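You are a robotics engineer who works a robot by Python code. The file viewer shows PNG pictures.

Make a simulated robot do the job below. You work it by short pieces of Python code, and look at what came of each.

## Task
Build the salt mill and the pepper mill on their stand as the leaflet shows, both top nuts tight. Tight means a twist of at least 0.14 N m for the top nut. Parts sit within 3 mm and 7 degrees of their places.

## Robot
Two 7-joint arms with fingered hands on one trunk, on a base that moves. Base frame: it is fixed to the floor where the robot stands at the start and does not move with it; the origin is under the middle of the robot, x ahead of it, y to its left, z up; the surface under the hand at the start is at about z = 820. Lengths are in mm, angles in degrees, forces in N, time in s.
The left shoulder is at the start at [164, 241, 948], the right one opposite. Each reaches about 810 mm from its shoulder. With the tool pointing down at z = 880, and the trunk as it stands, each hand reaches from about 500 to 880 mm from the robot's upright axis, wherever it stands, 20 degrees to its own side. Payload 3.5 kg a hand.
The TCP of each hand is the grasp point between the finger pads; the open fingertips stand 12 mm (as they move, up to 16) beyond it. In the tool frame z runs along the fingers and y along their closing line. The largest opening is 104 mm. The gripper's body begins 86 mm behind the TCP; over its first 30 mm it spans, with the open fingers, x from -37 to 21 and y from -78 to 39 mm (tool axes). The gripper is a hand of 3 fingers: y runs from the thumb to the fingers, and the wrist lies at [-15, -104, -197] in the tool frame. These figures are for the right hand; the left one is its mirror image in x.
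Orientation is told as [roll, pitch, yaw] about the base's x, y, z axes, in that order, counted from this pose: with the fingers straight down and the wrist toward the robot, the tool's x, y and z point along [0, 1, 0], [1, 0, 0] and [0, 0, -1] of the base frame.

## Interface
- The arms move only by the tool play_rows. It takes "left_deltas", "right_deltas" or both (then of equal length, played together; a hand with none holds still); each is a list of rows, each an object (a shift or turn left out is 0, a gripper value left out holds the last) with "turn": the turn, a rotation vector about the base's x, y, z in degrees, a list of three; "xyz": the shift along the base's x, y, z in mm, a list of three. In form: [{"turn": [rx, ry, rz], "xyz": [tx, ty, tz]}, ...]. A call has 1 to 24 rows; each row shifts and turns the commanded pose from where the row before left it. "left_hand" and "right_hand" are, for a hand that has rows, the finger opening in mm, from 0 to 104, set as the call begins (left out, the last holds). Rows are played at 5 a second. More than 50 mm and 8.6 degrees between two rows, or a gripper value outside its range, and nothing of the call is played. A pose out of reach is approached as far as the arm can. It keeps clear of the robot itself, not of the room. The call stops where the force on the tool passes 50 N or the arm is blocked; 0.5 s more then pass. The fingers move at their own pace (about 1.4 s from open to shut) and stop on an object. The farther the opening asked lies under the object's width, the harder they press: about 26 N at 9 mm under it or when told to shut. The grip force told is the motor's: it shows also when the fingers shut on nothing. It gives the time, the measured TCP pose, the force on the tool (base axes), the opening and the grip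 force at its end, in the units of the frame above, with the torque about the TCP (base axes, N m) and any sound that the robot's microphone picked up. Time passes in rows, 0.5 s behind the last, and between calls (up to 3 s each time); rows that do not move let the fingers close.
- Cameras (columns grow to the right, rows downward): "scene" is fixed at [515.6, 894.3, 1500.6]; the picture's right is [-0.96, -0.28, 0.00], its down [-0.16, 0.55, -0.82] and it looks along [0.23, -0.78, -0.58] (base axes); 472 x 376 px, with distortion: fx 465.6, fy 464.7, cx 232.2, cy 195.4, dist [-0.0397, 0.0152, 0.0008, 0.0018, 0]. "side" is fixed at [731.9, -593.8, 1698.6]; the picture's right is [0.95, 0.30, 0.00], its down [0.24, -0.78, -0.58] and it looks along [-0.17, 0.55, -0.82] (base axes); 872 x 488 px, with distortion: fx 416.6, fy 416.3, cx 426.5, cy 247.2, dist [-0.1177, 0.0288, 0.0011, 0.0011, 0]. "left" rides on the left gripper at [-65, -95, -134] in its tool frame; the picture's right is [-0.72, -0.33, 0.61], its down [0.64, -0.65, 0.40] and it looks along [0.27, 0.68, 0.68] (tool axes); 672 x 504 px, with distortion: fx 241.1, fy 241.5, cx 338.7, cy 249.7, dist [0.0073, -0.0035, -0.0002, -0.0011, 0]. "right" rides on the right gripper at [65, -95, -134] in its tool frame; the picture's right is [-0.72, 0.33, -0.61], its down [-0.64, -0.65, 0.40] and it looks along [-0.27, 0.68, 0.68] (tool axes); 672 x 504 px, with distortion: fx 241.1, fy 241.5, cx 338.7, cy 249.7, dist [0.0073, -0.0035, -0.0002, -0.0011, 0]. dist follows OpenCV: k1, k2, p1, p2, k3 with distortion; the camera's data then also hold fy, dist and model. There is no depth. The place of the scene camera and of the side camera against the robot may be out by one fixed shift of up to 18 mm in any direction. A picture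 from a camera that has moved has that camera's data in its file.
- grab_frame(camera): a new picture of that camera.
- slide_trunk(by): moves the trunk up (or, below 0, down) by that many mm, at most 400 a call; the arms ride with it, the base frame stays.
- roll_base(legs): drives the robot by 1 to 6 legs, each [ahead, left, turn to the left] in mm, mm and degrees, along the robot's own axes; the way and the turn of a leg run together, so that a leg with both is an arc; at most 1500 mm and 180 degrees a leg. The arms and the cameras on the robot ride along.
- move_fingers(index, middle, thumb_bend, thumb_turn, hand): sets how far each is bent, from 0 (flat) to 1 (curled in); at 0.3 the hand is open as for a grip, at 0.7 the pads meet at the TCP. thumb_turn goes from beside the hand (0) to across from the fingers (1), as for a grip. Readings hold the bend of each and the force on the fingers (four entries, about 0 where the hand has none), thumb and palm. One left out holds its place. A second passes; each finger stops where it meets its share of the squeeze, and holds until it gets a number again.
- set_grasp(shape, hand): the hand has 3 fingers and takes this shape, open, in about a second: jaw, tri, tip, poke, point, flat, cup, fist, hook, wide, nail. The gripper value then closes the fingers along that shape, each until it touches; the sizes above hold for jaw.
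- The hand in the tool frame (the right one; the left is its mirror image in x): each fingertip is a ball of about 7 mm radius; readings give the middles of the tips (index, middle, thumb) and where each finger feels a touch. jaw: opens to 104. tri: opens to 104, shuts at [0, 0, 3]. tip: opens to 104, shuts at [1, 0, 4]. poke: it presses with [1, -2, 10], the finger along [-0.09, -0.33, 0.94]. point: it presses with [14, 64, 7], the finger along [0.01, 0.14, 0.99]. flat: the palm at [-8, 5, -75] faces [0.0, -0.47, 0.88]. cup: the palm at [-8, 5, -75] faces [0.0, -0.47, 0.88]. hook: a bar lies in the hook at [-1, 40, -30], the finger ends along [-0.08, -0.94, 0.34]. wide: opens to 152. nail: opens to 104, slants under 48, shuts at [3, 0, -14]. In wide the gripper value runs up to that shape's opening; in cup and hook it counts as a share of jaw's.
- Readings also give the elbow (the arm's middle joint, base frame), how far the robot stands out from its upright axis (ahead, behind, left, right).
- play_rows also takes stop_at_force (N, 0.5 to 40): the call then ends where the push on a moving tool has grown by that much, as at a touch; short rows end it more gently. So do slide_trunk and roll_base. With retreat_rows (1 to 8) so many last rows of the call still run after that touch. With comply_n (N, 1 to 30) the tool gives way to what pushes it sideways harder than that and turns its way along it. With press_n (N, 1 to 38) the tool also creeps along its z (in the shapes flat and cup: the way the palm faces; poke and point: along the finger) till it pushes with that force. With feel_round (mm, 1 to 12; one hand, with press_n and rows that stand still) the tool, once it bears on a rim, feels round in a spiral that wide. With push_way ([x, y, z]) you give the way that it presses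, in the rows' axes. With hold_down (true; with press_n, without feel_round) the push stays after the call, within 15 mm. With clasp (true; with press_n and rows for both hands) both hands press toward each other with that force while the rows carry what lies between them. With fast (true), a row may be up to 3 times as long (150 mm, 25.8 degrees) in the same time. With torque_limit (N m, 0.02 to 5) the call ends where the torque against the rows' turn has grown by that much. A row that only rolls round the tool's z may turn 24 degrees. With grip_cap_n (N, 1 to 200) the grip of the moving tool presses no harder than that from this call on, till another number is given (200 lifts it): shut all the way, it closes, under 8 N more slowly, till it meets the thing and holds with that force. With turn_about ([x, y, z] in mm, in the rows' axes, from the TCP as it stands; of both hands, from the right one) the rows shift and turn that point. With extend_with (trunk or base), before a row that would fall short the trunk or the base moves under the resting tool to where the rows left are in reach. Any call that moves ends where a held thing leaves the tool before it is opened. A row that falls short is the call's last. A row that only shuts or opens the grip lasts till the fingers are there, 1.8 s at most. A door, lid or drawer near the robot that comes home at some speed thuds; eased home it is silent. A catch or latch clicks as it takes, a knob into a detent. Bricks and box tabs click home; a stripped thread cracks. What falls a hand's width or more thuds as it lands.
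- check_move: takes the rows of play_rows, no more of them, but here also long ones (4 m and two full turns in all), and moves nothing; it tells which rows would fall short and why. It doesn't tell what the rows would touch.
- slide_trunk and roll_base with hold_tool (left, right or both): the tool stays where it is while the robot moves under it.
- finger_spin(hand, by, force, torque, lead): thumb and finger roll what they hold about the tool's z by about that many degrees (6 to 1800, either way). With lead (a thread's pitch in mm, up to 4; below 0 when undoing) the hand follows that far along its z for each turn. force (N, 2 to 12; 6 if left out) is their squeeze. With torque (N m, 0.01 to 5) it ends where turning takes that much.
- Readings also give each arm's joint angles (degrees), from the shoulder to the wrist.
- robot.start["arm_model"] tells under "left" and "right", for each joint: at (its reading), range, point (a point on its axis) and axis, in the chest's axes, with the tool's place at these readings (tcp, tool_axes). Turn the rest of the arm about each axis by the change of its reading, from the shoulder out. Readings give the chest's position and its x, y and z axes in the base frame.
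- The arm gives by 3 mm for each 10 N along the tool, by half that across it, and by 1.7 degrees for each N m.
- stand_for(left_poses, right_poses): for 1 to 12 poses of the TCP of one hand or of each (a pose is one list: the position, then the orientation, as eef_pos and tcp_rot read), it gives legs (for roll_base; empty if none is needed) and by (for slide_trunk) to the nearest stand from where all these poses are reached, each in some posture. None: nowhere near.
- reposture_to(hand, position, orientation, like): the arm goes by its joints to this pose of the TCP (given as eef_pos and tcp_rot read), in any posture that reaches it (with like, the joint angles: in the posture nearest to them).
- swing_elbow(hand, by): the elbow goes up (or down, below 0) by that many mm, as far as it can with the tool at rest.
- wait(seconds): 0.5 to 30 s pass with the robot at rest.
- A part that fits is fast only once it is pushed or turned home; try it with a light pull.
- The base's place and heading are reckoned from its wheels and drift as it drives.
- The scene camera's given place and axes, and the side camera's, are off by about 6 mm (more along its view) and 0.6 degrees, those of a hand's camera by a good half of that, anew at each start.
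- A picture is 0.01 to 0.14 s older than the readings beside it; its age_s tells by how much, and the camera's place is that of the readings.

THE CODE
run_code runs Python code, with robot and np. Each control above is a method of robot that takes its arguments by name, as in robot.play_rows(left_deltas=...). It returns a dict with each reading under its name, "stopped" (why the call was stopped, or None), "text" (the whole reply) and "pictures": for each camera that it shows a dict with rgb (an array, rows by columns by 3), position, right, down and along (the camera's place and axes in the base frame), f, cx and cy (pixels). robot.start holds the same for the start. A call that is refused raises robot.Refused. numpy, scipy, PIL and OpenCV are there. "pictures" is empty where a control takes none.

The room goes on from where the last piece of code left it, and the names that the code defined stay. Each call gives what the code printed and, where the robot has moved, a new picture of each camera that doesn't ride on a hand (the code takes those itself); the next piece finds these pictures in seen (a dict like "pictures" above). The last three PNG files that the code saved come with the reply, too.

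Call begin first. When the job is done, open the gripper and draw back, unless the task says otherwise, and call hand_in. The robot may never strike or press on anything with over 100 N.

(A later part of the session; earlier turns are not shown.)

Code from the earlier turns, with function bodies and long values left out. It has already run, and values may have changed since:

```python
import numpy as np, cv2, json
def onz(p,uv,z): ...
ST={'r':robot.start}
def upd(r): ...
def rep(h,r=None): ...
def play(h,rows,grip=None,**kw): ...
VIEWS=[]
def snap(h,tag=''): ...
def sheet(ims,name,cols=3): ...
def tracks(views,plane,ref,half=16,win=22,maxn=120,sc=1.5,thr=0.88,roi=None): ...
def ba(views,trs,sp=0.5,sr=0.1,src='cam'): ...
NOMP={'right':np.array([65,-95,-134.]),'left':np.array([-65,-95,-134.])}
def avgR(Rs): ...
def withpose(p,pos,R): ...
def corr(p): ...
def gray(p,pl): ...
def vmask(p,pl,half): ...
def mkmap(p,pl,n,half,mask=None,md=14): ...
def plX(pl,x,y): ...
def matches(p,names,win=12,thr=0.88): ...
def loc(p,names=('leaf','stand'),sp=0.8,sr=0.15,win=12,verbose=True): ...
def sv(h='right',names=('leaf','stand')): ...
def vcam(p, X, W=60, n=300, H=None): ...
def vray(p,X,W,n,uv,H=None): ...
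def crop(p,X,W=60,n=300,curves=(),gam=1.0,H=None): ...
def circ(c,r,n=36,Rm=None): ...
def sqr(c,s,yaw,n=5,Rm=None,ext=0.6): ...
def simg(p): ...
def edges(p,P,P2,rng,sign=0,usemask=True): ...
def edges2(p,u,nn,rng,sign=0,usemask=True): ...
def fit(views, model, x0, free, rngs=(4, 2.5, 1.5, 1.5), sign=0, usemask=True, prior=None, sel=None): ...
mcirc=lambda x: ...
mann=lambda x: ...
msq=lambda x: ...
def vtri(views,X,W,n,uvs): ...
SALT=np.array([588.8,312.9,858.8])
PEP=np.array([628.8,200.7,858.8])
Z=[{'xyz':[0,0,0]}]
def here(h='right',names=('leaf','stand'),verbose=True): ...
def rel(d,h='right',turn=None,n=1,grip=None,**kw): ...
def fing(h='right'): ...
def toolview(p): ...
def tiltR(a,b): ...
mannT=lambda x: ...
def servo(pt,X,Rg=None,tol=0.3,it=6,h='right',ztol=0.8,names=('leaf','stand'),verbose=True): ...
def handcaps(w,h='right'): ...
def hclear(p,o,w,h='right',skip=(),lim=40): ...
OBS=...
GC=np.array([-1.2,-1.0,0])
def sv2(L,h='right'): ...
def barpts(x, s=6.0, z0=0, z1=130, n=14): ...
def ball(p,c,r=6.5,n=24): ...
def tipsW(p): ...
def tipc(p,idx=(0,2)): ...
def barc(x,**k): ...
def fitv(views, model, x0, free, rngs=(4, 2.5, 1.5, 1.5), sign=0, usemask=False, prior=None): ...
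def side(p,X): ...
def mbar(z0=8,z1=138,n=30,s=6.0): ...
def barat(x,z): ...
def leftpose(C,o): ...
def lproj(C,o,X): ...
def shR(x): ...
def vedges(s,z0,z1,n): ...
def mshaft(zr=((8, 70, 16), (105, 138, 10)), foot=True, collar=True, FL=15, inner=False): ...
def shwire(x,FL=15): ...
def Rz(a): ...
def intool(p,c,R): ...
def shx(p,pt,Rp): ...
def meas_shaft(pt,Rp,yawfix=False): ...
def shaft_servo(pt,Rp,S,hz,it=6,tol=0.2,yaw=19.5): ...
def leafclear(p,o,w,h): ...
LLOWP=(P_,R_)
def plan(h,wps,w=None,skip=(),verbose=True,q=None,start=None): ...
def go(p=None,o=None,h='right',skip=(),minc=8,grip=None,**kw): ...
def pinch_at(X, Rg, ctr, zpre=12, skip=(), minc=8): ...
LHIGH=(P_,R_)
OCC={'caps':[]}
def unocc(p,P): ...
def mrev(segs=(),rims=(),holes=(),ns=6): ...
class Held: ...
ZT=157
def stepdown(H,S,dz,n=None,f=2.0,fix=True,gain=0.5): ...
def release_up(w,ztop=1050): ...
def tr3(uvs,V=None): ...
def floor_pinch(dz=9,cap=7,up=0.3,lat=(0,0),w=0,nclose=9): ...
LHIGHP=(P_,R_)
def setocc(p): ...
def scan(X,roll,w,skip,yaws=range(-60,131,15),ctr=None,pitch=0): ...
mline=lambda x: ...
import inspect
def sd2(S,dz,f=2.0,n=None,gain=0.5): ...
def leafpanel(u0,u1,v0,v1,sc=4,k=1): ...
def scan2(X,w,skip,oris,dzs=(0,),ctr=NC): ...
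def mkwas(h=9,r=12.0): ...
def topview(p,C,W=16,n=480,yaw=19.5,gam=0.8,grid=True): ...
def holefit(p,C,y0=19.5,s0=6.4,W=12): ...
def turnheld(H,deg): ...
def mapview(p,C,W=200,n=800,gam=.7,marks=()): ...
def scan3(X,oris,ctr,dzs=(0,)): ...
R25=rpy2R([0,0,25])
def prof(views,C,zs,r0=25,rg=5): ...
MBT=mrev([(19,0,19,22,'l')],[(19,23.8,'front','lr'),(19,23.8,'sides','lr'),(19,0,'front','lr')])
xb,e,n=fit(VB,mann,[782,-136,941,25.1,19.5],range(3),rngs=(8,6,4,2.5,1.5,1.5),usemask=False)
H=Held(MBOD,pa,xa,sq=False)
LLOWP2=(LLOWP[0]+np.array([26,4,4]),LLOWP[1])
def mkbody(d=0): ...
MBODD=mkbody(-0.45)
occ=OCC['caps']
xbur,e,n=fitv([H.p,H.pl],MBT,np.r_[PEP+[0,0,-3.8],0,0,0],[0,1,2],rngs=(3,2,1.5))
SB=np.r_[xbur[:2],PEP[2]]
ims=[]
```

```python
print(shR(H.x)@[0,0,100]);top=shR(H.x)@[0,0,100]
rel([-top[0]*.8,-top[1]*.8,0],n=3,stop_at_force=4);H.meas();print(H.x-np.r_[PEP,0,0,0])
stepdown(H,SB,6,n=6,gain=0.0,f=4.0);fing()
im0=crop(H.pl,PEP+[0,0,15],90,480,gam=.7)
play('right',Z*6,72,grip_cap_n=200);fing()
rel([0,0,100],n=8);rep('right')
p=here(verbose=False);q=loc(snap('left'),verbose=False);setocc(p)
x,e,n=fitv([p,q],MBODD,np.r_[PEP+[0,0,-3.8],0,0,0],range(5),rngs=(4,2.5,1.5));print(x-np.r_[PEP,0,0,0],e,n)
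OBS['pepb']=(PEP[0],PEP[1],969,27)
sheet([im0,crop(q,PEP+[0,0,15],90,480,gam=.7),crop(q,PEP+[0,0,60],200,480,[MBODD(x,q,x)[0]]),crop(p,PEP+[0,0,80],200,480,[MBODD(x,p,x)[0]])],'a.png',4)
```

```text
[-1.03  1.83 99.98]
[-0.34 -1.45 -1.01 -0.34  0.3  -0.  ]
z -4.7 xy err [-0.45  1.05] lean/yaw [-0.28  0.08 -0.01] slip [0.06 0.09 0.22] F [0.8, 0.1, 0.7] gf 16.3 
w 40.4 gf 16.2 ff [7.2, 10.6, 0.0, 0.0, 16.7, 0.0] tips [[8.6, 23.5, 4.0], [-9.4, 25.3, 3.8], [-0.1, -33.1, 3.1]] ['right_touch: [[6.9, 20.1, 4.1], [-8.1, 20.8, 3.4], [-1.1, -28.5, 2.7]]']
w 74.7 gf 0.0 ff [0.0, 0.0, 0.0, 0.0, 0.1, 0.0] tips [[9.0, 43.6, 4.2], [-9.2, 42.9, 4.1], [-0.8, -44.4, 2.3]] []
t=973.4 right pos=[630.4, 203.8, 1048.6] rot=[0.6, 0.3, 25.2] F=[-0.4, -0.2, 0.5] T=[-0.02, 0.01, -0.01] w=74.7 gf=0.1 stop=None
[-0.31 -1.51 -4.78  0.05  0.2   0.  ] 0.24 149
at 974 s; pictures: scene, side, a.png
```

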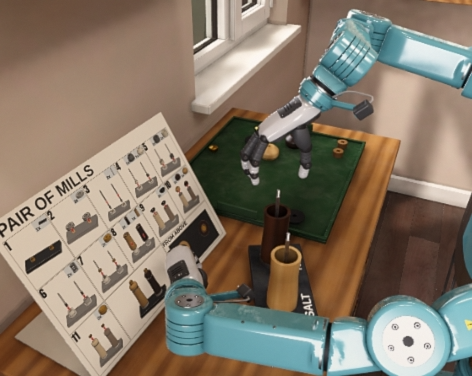

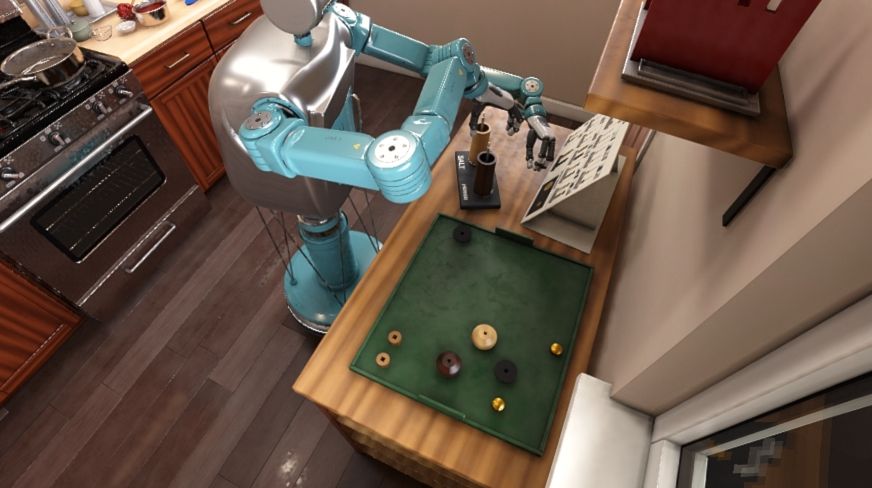

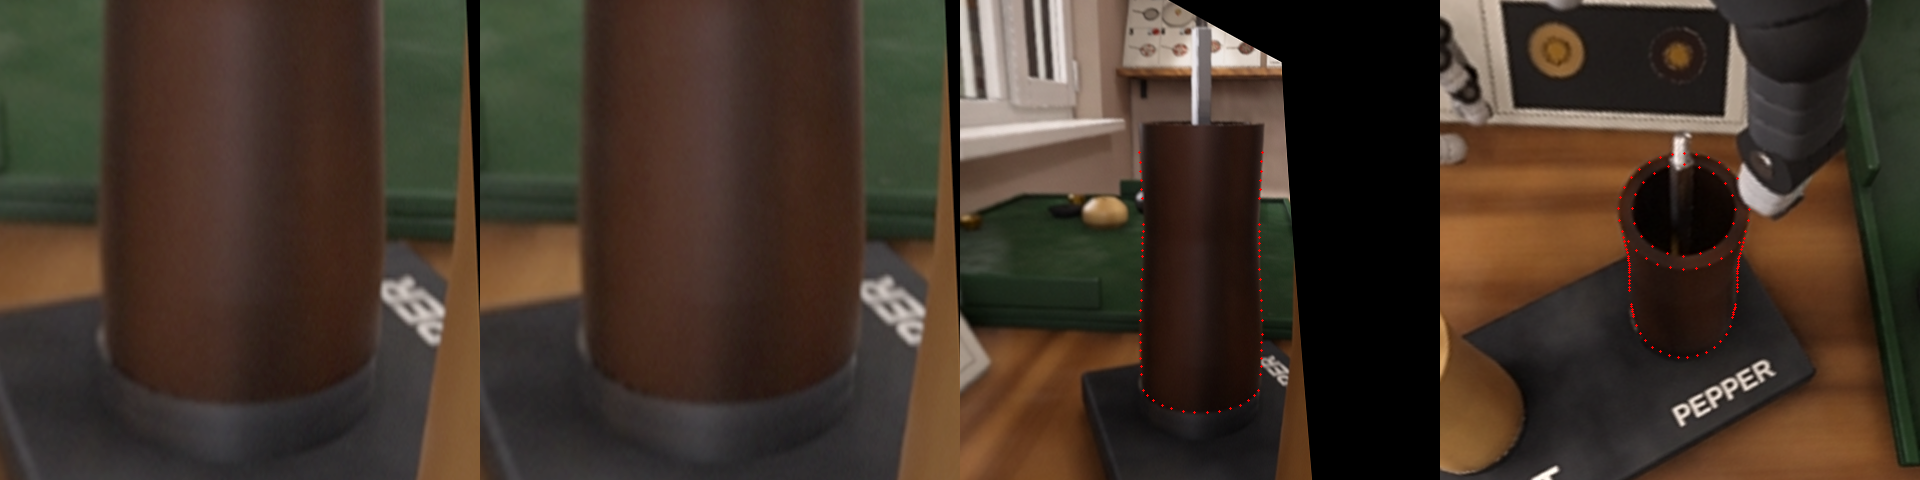

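```python
go([640,80,1060],R25)
VL=[]
for P_ in ([650,30,950],[610,10,900],[585,20,880]):
    go(P_,R25);VL.append(here(verbose=False))
q=loc(snap('left'))
xl,e,n=fit(VL,mann,[614,45,842.5,24.5,4.8],range(5),rngs=(8,6,4,2.5,1.5,1.5),usemask=False);print(xl,e,n)
sheet([crop(p,[614,45,838],80,480,[circ(xl[:3],xl[3]),circ(xl[:3],xl[4])],gam=.6) for p in VL+[q]],'a.png',4)
```

```text
go right [639.9, 80.2, 1059.2] [0.2, 0.2, 25.1] F=[0.0, 0.6, -1.0] clr=37 elbow=[491.0, -243.0, 1199.4] w=74.7
go right [650.6, 28.1, 952.2] [-0.1, -0.3, 24.7] F=[-0.7, 0.2, 0.4] clr=95 elbow=[459.6, -291.8, 1145.0] w=74.7
go right [610.3, 9.8, 900.2] [-0.1, 0.1, 25.0] F=[0.2, -0.2, -0.4] clr=45 elbow=[438.8, -315.6, 1123.3] w=74.7
go right [585.3, 20.4, 878.8] [-0.2, -0.3, 25.0] F=[-0.3, -0.5, -0.9] clr=25 elbow=[441.3, -311.8, 1112.6] w=74.7
loc {'leaf': (54, 0.11)} tcp [747.47 308.36 875.66] rpy [-30.14 -25.06 -37.99] d [-0.1  -1.31  0.32]
[614.55  44.72 842.49  23.84   4.5 ] 0.10709771285389194 199
at 979 s; pictures: scene, side, a.png
```

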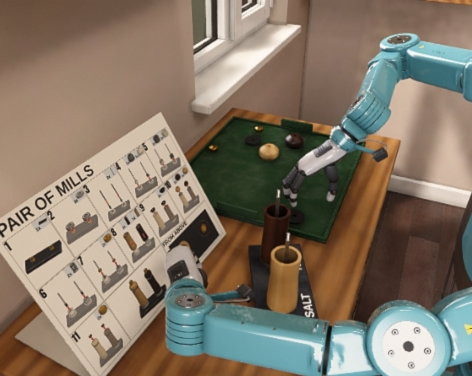

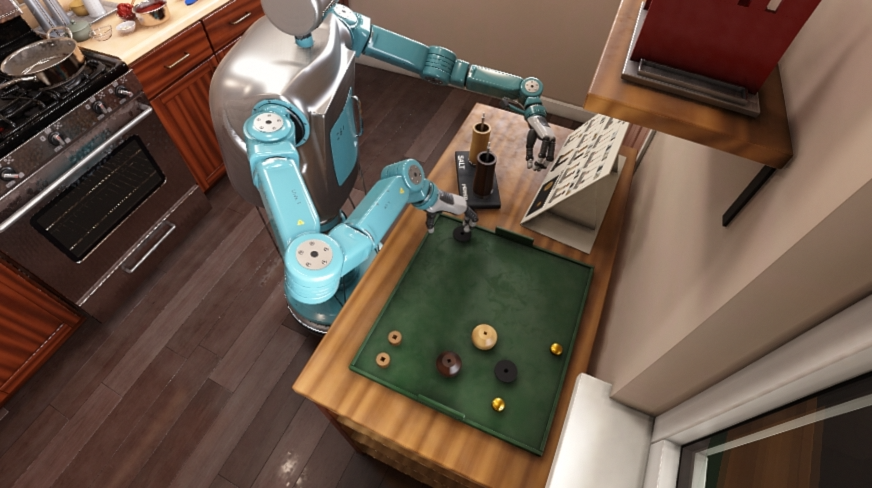

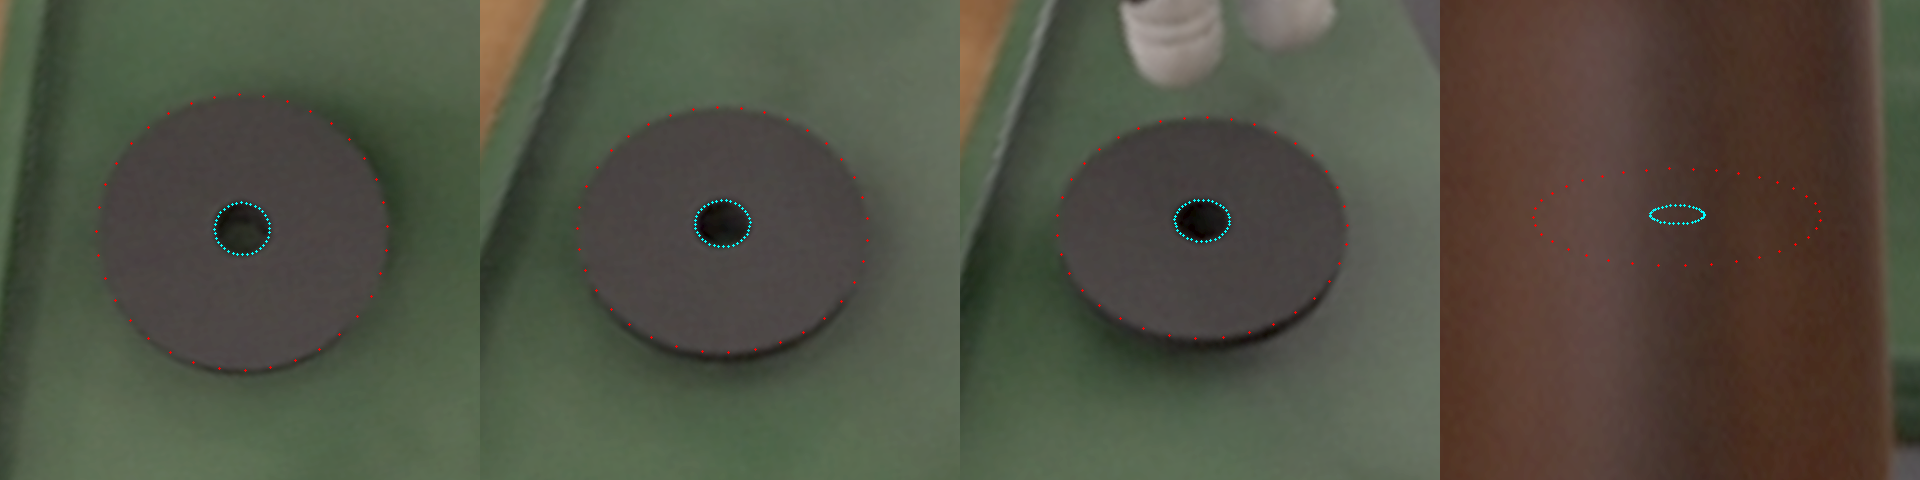

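```python
Ls=[p for p in VIEWS if p['hand']=='left' and p['position'][2]<1000 and p['t']>600]
print([(round(p['t']),np.round(p['position'])) for p in Ls][:6])
C=xl[:3]
cv=[circ(C,24),circ(C+[0,0,-4],24),circ(np.r_[C[:2],829],19)]
qq=[loc(Ls[0],verbose=False),loc(Ls[1],verbose=False)]
sheet([crop(p,C+[0,0,-5],70,480,c,gam=.5) for p in qq for c in ([],cv)],'a.png',4)
```

```text
[(794, array([612., 406., 964.])), (865, array([552., 460., 964.])), (899, array([550., 459., 963.])), (900, array([550., 459., 963.])), (901, array([550., 459., 963.])), (904, array([550., 459., 963.]))]
at 979 s; pictures: a.png
```

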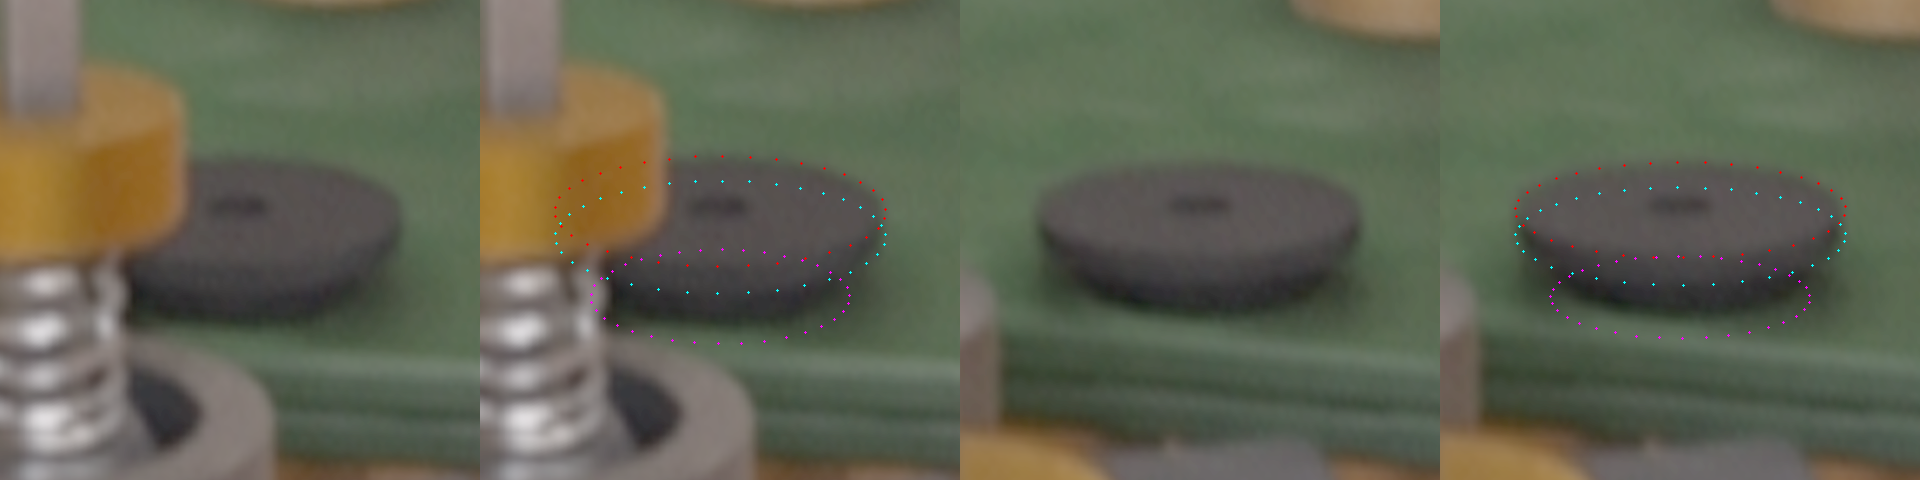

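```python
go(*LHIGHP,h='left');go(*LHIGH,h='left')
XL=xl[:3].copy()
go(XL+[0,0,30]-R25@GC,R25,skip=('lid1',),grip=64)
go(XL+[0,0,8]-R25@GC,R25,skip=('lid1',),step=8,stop_at_force=3)
p=here(verbose=False);setocc(p)
MLID=mrev([],[(24,0,'all','r'),(4.55,0,'in','r')])
x,e,n=fitv([p],MLID,np.r_[XL,0,0,0],[0,1],rngs=(4,2.5,1.5));gc=p['tv']+p['Rv']@GC;print(x,e,n,'grasp centre',gc);fing()
d=np.r_[x[:2]-gc[:2],843.6-gc[2]]
r=rel(d*[0.8,0.8,1],n=4,stop_at_force=2.5);rep('right')
p=here(verbose=False);setocc(p);x,e,n=fitv([p],MLID,x,[0,1],rngs=(4,2.5,1.5));print(x,p['tv']+p['Rv']@GC,[np.round(p['tv']+p['Rv']@np.array(t),1) for t in p['tips']])
sheet([crop(p,XL,110,600,[MLID(x,p,x)[0]],gam=.6)],'a.png',3)
```

```text
go left [742.9, 274.5, 972.9] [-29.9, -24.7, -32.2] F=[0.7, 0.4, -0.5] clr=38 elbow=[396.8, 519.9, 1034.7] w=10.3
go left [700.6, 360.7, 971.5] [-30.1, -25.2, -27.9] F=[0.2, 0.5, 0.6] clr=58 elbow=[340.4, 585.2, 1019.3] w=10.3
go right [614.0, 47.4, 871.5] [0.0, 0.2, 25.0] F=[0.1, 0.3, -0.6] clr=86 elbow=[462.1, -280.6, 1108.6] w=61.5
go right [616.0, 44.4, 850.5] [-0.1, 0.2, 25.0] F=[-0.4, 0.2, 0.1] clr=87 elbow=[462.4, -283.5, 1099.0] w=65.8
[614.65  44.65 842.49   0.     0.     0.  ] 0.1 40 grasp centre [615.26  44.28 852.48]
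w 65.8 gf 0.1 ff [0.0, 0.1, 0.0, 0.1, 0.1, 0.1] tips [[8.8, 38.6, 3.8], [-8.1, 39.4, 3.4], [0.5, -39.9, 3.1]] []
t=985.2 right pos=[616.6, 44.0, 842.9] rot=[-0.1, 0.2, 25.0] F=[-0.1, -0.2, -0.6] T=[-0.01, -0.02, 0.0] w=65.8 gf=0.0 stop=None
[614.82  44.61 842.49   0.     0.     0.  ] [615.38  44.64 843.66] [array([647. ,  70.5, 839.7]), array([654.9,  55.5, 840.1]), array([579.4,  29.7, 840.7])]
at 986 s; pictures: scene, side, a.png
```

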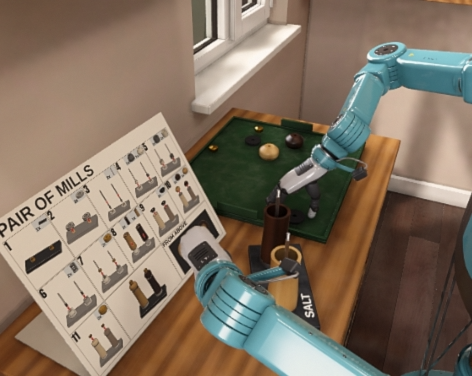

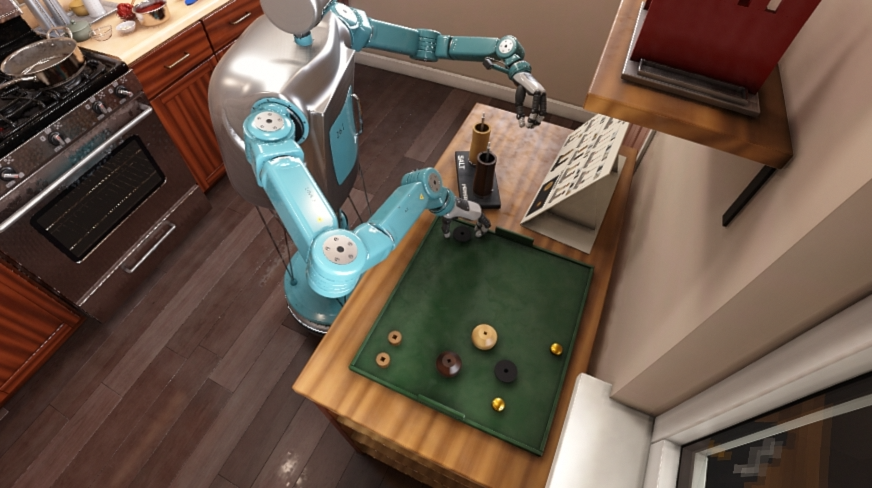

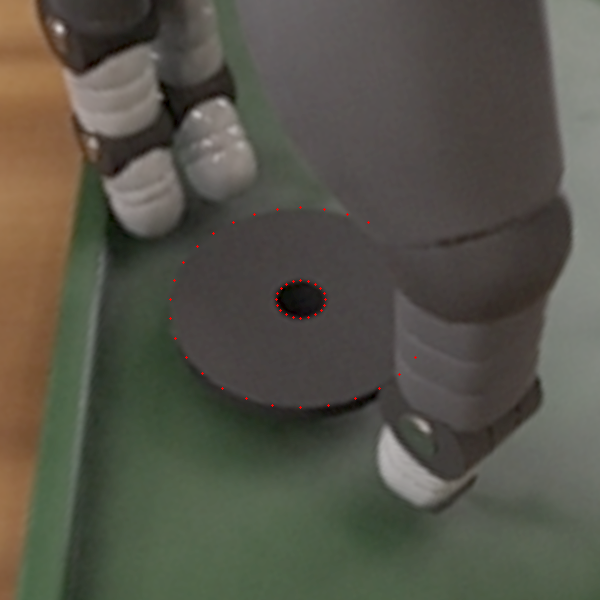

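```python
rel([-0.6,0,0])
play('right',Z*10,0,grip_cap_n=5);fing()
play('right',Z*4,0,grip_cap_n=8);fing();rep('right')
pa=here(verbose=False);setocc(pa)
xa,e,n=fitv([pa],MLID,x,[0,1,3,4],rngs=(4,2.5,1.5));print(xa,e,n)
rel([0,0,15],n=5);fing();pb=here(verbose=False);setocc(pb);rep('right')
H=Held(MLID,pa,xa,sq=False)
x,e,n=fitv([pb],MLID,shx(pb,H.pt,H.Rp),[0,1,2,3,4],rngs=(4,2.5,1.5),prior=[.05,.05,.3,.1,.1]);print(x,e,n,shx(pb,H.pt,H.Rp))
sheet([crop(q_,x_[:3],100,600,[MLID(x_,q_,x_)[0]],gam=.6) for q_,x_ in ((pa,xa),(pb,x))],'a.png',3)
```

```text
w 41.3 gf 5.4 ff [2.7, 2.9, 0.2, 0.0, 5.3, 0.0] tips [[8.6, 25.1, 4.0], [-8.1, 26.0, 3.8], [0.5, -31.3, 2.1]] ['right_touch: [[7.2, 20.7, 4.4], [-7.9, 21.4, 3.7], [-0.8, -26.5, 2.9]]']
w 40.4 gf 7.6 ff [3.8, 4.1, 0.0, 0.0, 7.8, 0.0] tips [[8.5, 23.7, 4.0], [-8.8, 25.9, 2.9], [0.3, -30.5, 2.7]] ['right_touch: [[7.3, 19.3, 4.0], [-8.9, 19.9, 3.4], [-1.5, -25.9, 3.3]]']
t=989.9 right pos=[616.6, 44.1, 842.9] rot=[-0.1, 0.2, 25.0] F=[-0.3, 0.2, -0.4] T=[0.0, -0.01, 0.02] w=40.4 gf=7.6 stop=None
[614.18  43.64 842.49   1.08  -3.54   0.  ] 0.06 36
w 40.4 gf 8.0 ff [3.7, 4.1, 0.0, 0.0, 8.0, 0.1] tips [[8.5, 23.7, 4.0], [-8.8, 25.9, 2.9], [0.3, -30.5, 2.7]] ['right_touch: [[7.4, 19.8, 4.2], [-9.6, 19.9, 3.4], [-1.5, -26.3, 3.2]]']
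t=992.3 right pos=[614.7, 45.7, 858.3] rot=[-0.1, 0.2, 25.0] F=[0.2, -0.7, -0.4] T=[0.02, 0.01, 0.03] w=40.4 gf=7.8 stop=None
[613.8   44.   856.82   0.83  -3.99  -0.03] 0.06 33 [613.53  44.04 857.15   1.02  -3.53  -0.03]
at 992 s; pictures: scene, side, a.png
```

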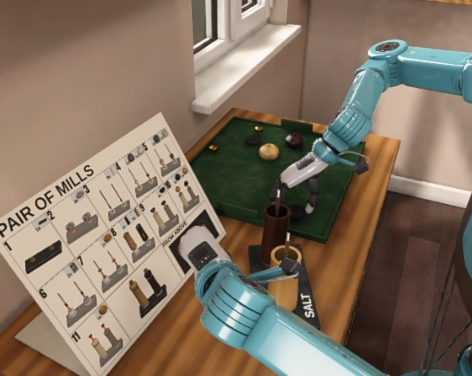

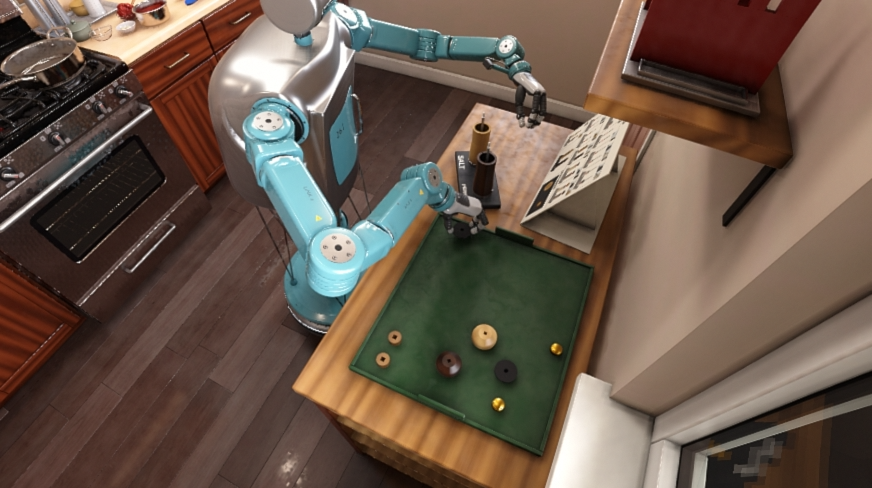

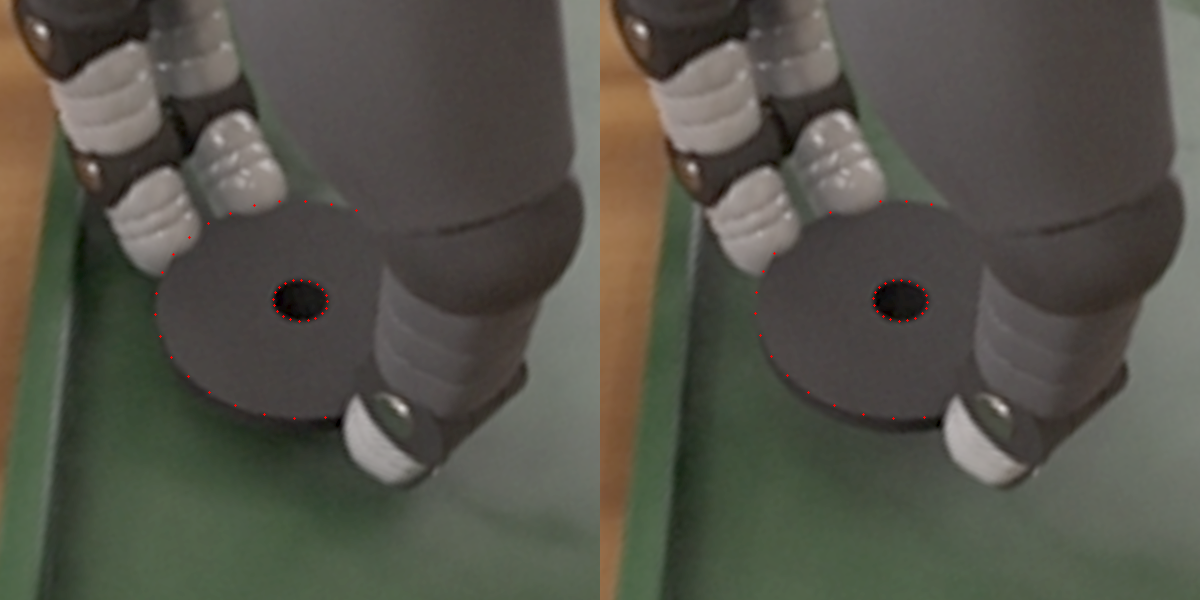

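```python
OBS.pop('lid1',None)
go([612,40,960],R25);go([605,60,1065],R25);go([592,230,1065],R25)
go(SALT+[0,0,ZT+26]-R25@H.pt,R25,minc=0);fing()
H.pred();print(H.x-np.r_[SALT,0,0,0])
C=H.x[:3];cv=[circ(C,24),circ(C+[0,0,-4],24),circ(C+[0,0,-10],19),circ(C+[0,0,-13.5],7)]
sheet([crop(q_,C+[0,0,-5],80,480,c,gam=.55) for q_ in (H.p,H.pl) for c in ([],cv)],'a.png',4)
```

```text
go right [611.2, 38.5, 959.6] [0.1, 0.0, 25.0] F=[-0.6, -0.3, 0.4] clr=92 elbow=[459.7, -290.7, 1145.7] w=40.4
t=994.3 right pos=[608.2, 49.7, 1012.8] rot=[0.1, -0.1, 25.0] F=[0.3, -0.1, -0.5] T=[0.02, 0.01, 0.01] w=18.8 gf=0.1 stop=stopped in row 3 (right hand): the held thing left the tool; the commanded pose is now the measured one
go right [608.2, 49.7, 1012.8] [0.1, -0.1, 25.0] F=[0.3, -0.1, -0.5] clr=173 elbow=[469.0, -280.3, 1171.4] w=18.8
Traceback (most recent call last):
  File "code183", line 2, in <module>
    go([612,40,960],R25);go([605,60,1065],R25);go([592,230,1065],R25)
                         ~~^^^^^^^^^^^^^^^^^^^
  File "code66", line 28, in go
    if r['stopped']:raise RuntimeError(r['stopped'])
                    ^^^^^^^^^^^^^^^^^^^^^^^^^^^^^^^^
RuntimeError: stopped in row 3 (right hand): the held thing left the tool; the commanded pose is now the measured one
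at 995 s; pictures: scene, side
```

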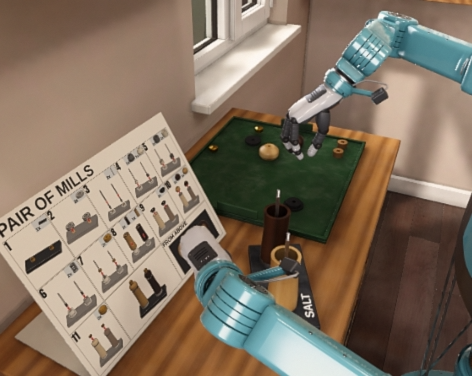

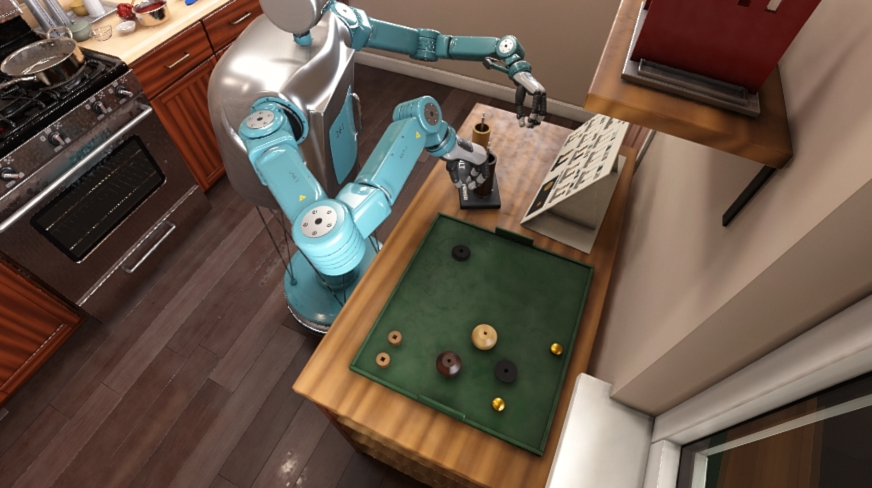

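```python
print(ST['r']['text'][-600:])
play('right',Z*4,70,grip_cap_n=200)
sd=seen['side'];print(onz(sd,(460,253),838) if 'onz' in globals() else '')
VL=[]
for P_ in ([640,-10,950],[610,-40,905],[585,-30,885]):
    go(P_,R25);VL.append(here(verbose=False))
q=loc(snap('left'))
sheet([crop(p,[622,-3,838],120,480,gam=.6) for p in VL+[q]],'a.png',4)
```

```text
[[8.7, 14.9, 4.3], [-9.1, 16.1, 3.4], [0.1, -18.4, 2.7]]
right_joint angles: [103.5, 54.9, -81.9, 129.5, 66.5, -78.7, 61.5]
right_elbow: [469.0, -280.3, 1171.4]
right joints allow a turn about the tool's z of: [120.0, -210.0]
trunk travel left (down, up): [-251.0, 503.0]
robot x, y, heading: [113.5, 134.7, 10.2]
stands out: [669.0, 240.0, 480.0, 536.0]
chest position: [175.2, 144.8, 1157.5]
chest axes: [[0.9704, 0.1716, -0.17], [-0.1741, 0.9847, 0.0006], [0.1675, 0.029, 0.9854]]
heard: thud
stopped in row 3 (right hand): the held thing left the tool; the commanded pose is now the measured one
[634.93  -1.93 838.  ]
go right [640.2, -9.3, 951.1] [0.1, -0.1, 25.0] F=[0.8, 0.1, -0.5] clr=152 elbow=[428.4, -317.7, 1143.1] w=69.1
go right [608.9, -40.9, 905.1] [-0.1, -0.2, 25.0] F=[0.0, 1.0, 0.3] clr=158 elbow=[394.0, -347.8, 1131.4] w=69.1
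go right [586.0, -28.6, 884.6] [-0.2, -0.2, 25.0] F=[0.2, 0.1, -1.0] clr=181 elbow=[393.4, -342.5, 1124.4] w=69.1
loc {'leaf': (49, 0.09), 'stand': (1, 0.2)} tcp [700.72 358.42 972.4 ] rpy [-30.03 -25.15 -28.03] d [ 0.56 -1.64 -0.15]
at 1001 s; pictures: scene, side, a.png
```

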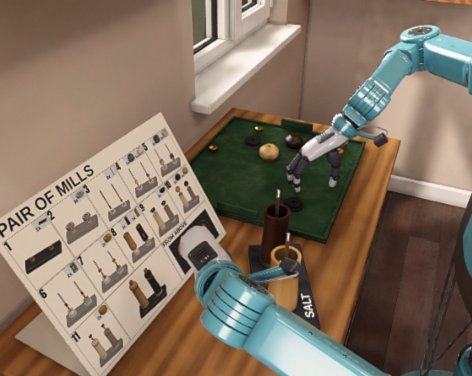

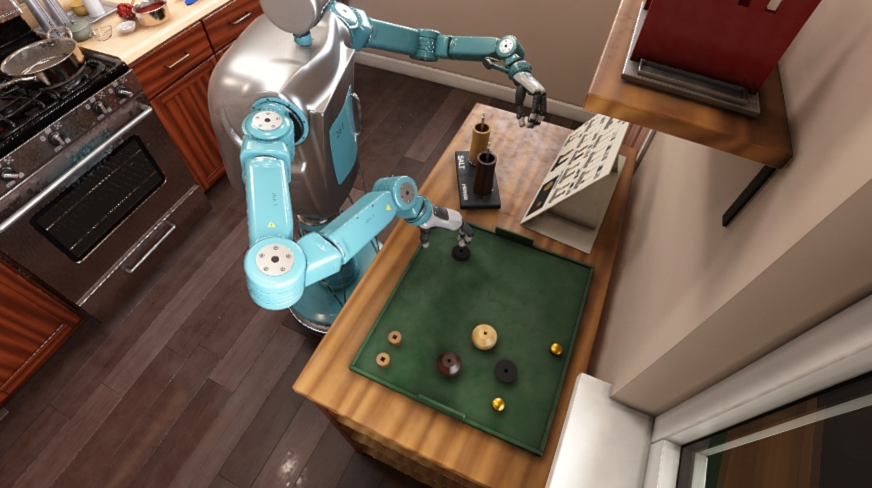

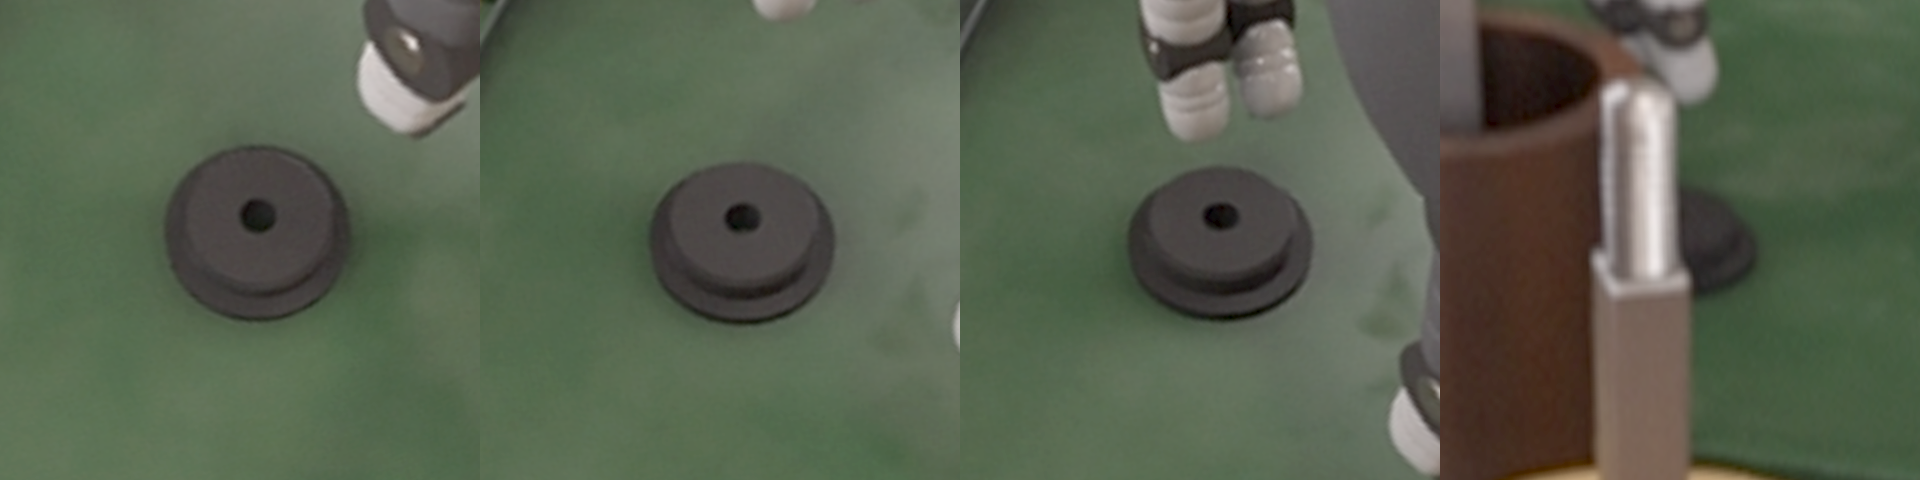

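```python
VL2=list(VL)
for P_,o in (([560,-5,880],[0,-25,10]),([575,-45,875],[0,-30,25])):
    go(P_,o);VL2.append(here(verbose=False))
xb,e,n=fit(VL2,mann,[626,-7,841,18.8,4.55],range(5),rngs=(8,6,4,2.5,1.5,1.5),usemask=False);print(xb,e,n)
C=xb[:3]
cv=[circ(C,xb[3]),circ(np.r_[C[:2],828.5],24),circ(np.r_[C[:2],832.5],24),circ(np.r_[C[:2],832.5],xb[3])]
sheet([crop(p,C+[0,0,-5],64,640,c,gam=.5) for c in ([],cv) for p in VL2[2:]],'a.png',3)
```

```text
plan [560.  -5. 880.] err 26.3 q [  70.   63. -104.  144.  -15.  -82.   99.] {}
Traceback (most recent call last):
  File "code185", line 3, in <module>
    go(P_,o);VL2.append(here(verbose=False))
    ~~^^^^^^
  File "code66", line 25, in go
    plan(h,[(p,o)],None,skip);raise RuntimeError(f'guard: clearance {c} ik {e}')
                              ^^^^^^^^^^^^^^^^^^^^^^^^^^^^^^^^^^^^^^^^^^^^^^^^^^
RuntimeError: guard: clearance 182 ik 26.29202121895504
at 1001 s; pictures: none, as the robot has not moved
```

```python
go([640,-30,930],R25)
upd(robot.slide_trunk(by=80,hold_tool='both'));print(ST['r']['chest position'])
VL2=list(VL)
for P_,o in (([610,-45,875],[0,-25,40]),([625,-60,870],[0,-35,70])):
    try:
        go(P_,o);VL2.append(here(verbose=False))
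    except RuntimeError as e_:print(e_)
xb,e,n=fit(VL2,mann,[626,-7,841,18.8,4.55],range(5),rngs=(8,6,4,2.5,1.5,1.5),usemask=False);print(xb,e,n)
C=xb[:3]
cv=[circ(C,xb[3]),circ(np.r_[C[:2],828.5],24),circ(np.r_[C[:2],832.5],24),circ(np.r_[C[:2],832.5],xb[3])]
sheet([crop(p,C+[0,0,-5],64,640,c,gam=.5) for c in ([],cv) for p in VL2[-3:]],'a.png',3)
```

```text
go right [640.2, -30.0, 931.2] [0.1, 0.0, 25.1] F=[0.2, 0.2, 0.2] clr=160 elbow=[415.5, -331.5, 1139.1] w=69.1
[150.4, 142.1, 1233.7]
go right [609.6, -45.1, 874.3] [0.1, -24.7, 40.0] F=[-0.2, 0.0, 0.5] clr=139 elbow=[329.2, -358.4, 1148.3] w=69.2
go right [625.7, -58.8, 870.8] [-0.1, -35.2, 70.2] F=[-0.2, 0.2, 0.2] clr=70 elbow=[320.5, -326.4, 1075.8] w=69.2
[625.64  -5.86 839.36  21.42   0.4 ] 0.7127205809204037 278
at 1007 s; pictures: scene, side, a.png
```

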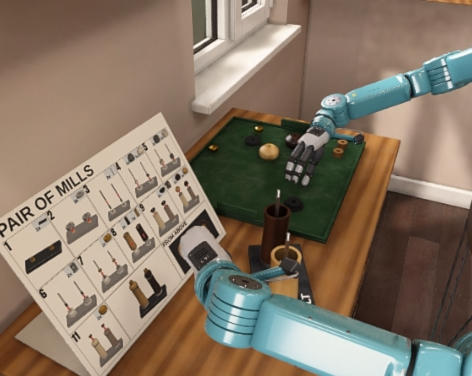

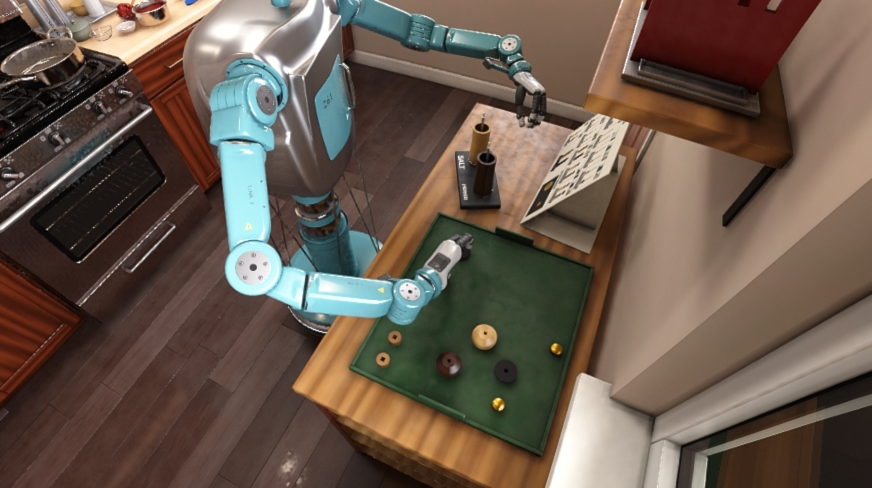

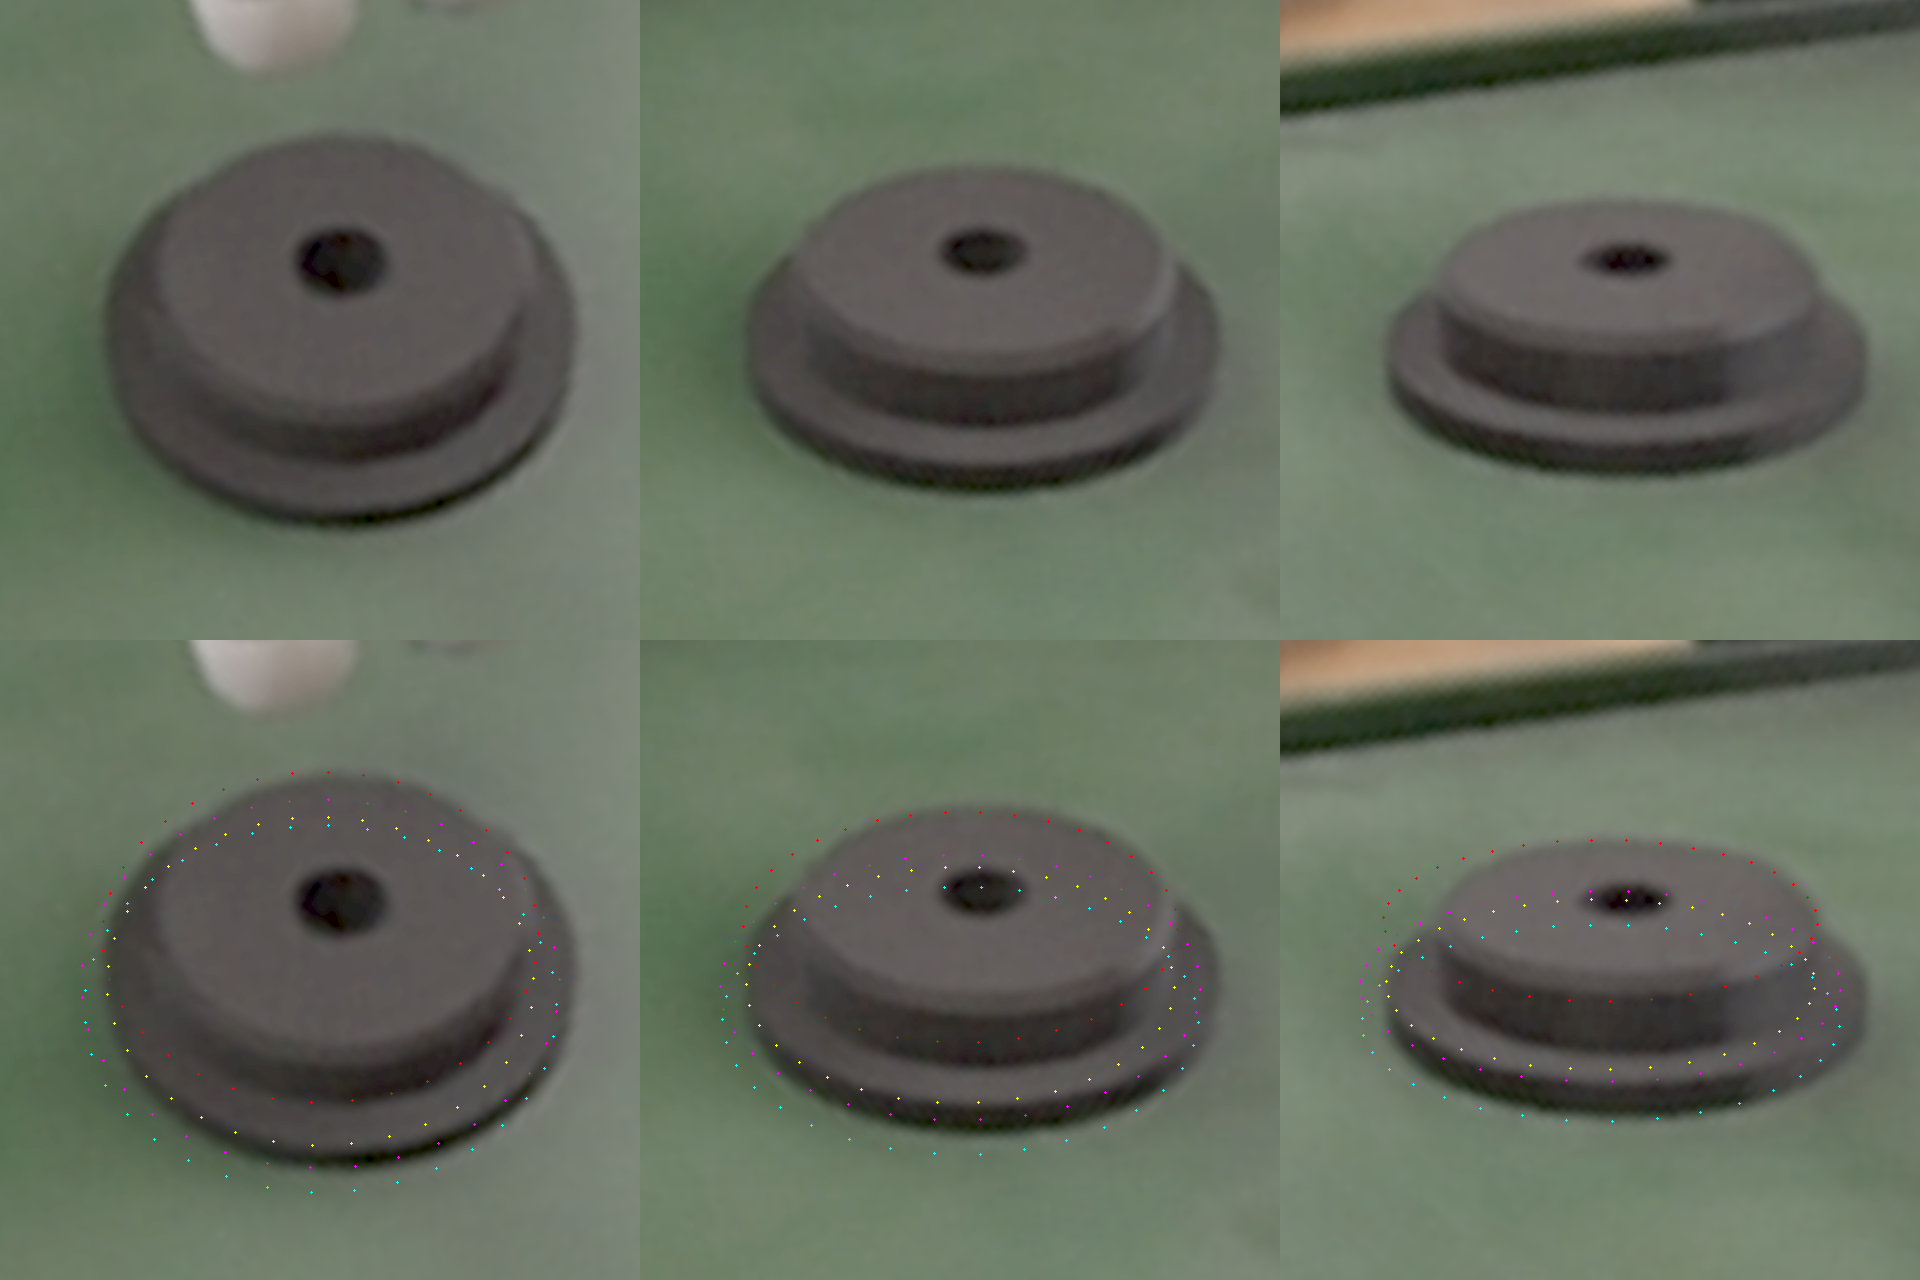

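```python
T_,e_=vtri(VL2[-3:],C+[0,0,-5],64,640,[(341,262),(343,252),(347,259)]);print(T_,e_)
XL1=T_.copy()
cv=[circ(T_,17.8),circ(T_+[0,0,-1],18.8),circ(T_+[0,0,-8],18.8),circ(T_+[0,0,-8],24),circ(T_+[0,0,-12],24)]
sheet([crop(p,T_+[0,0,-5],64,640,cv,gam=.5) for p in VL2[-3:]],'a.png',3)
```

```text
[627.5   -7.72 841.35] [0.22303109737837534, 0.4166404297430747, 0.23376935960396517]
at 1007 s; pictures: a.png
```

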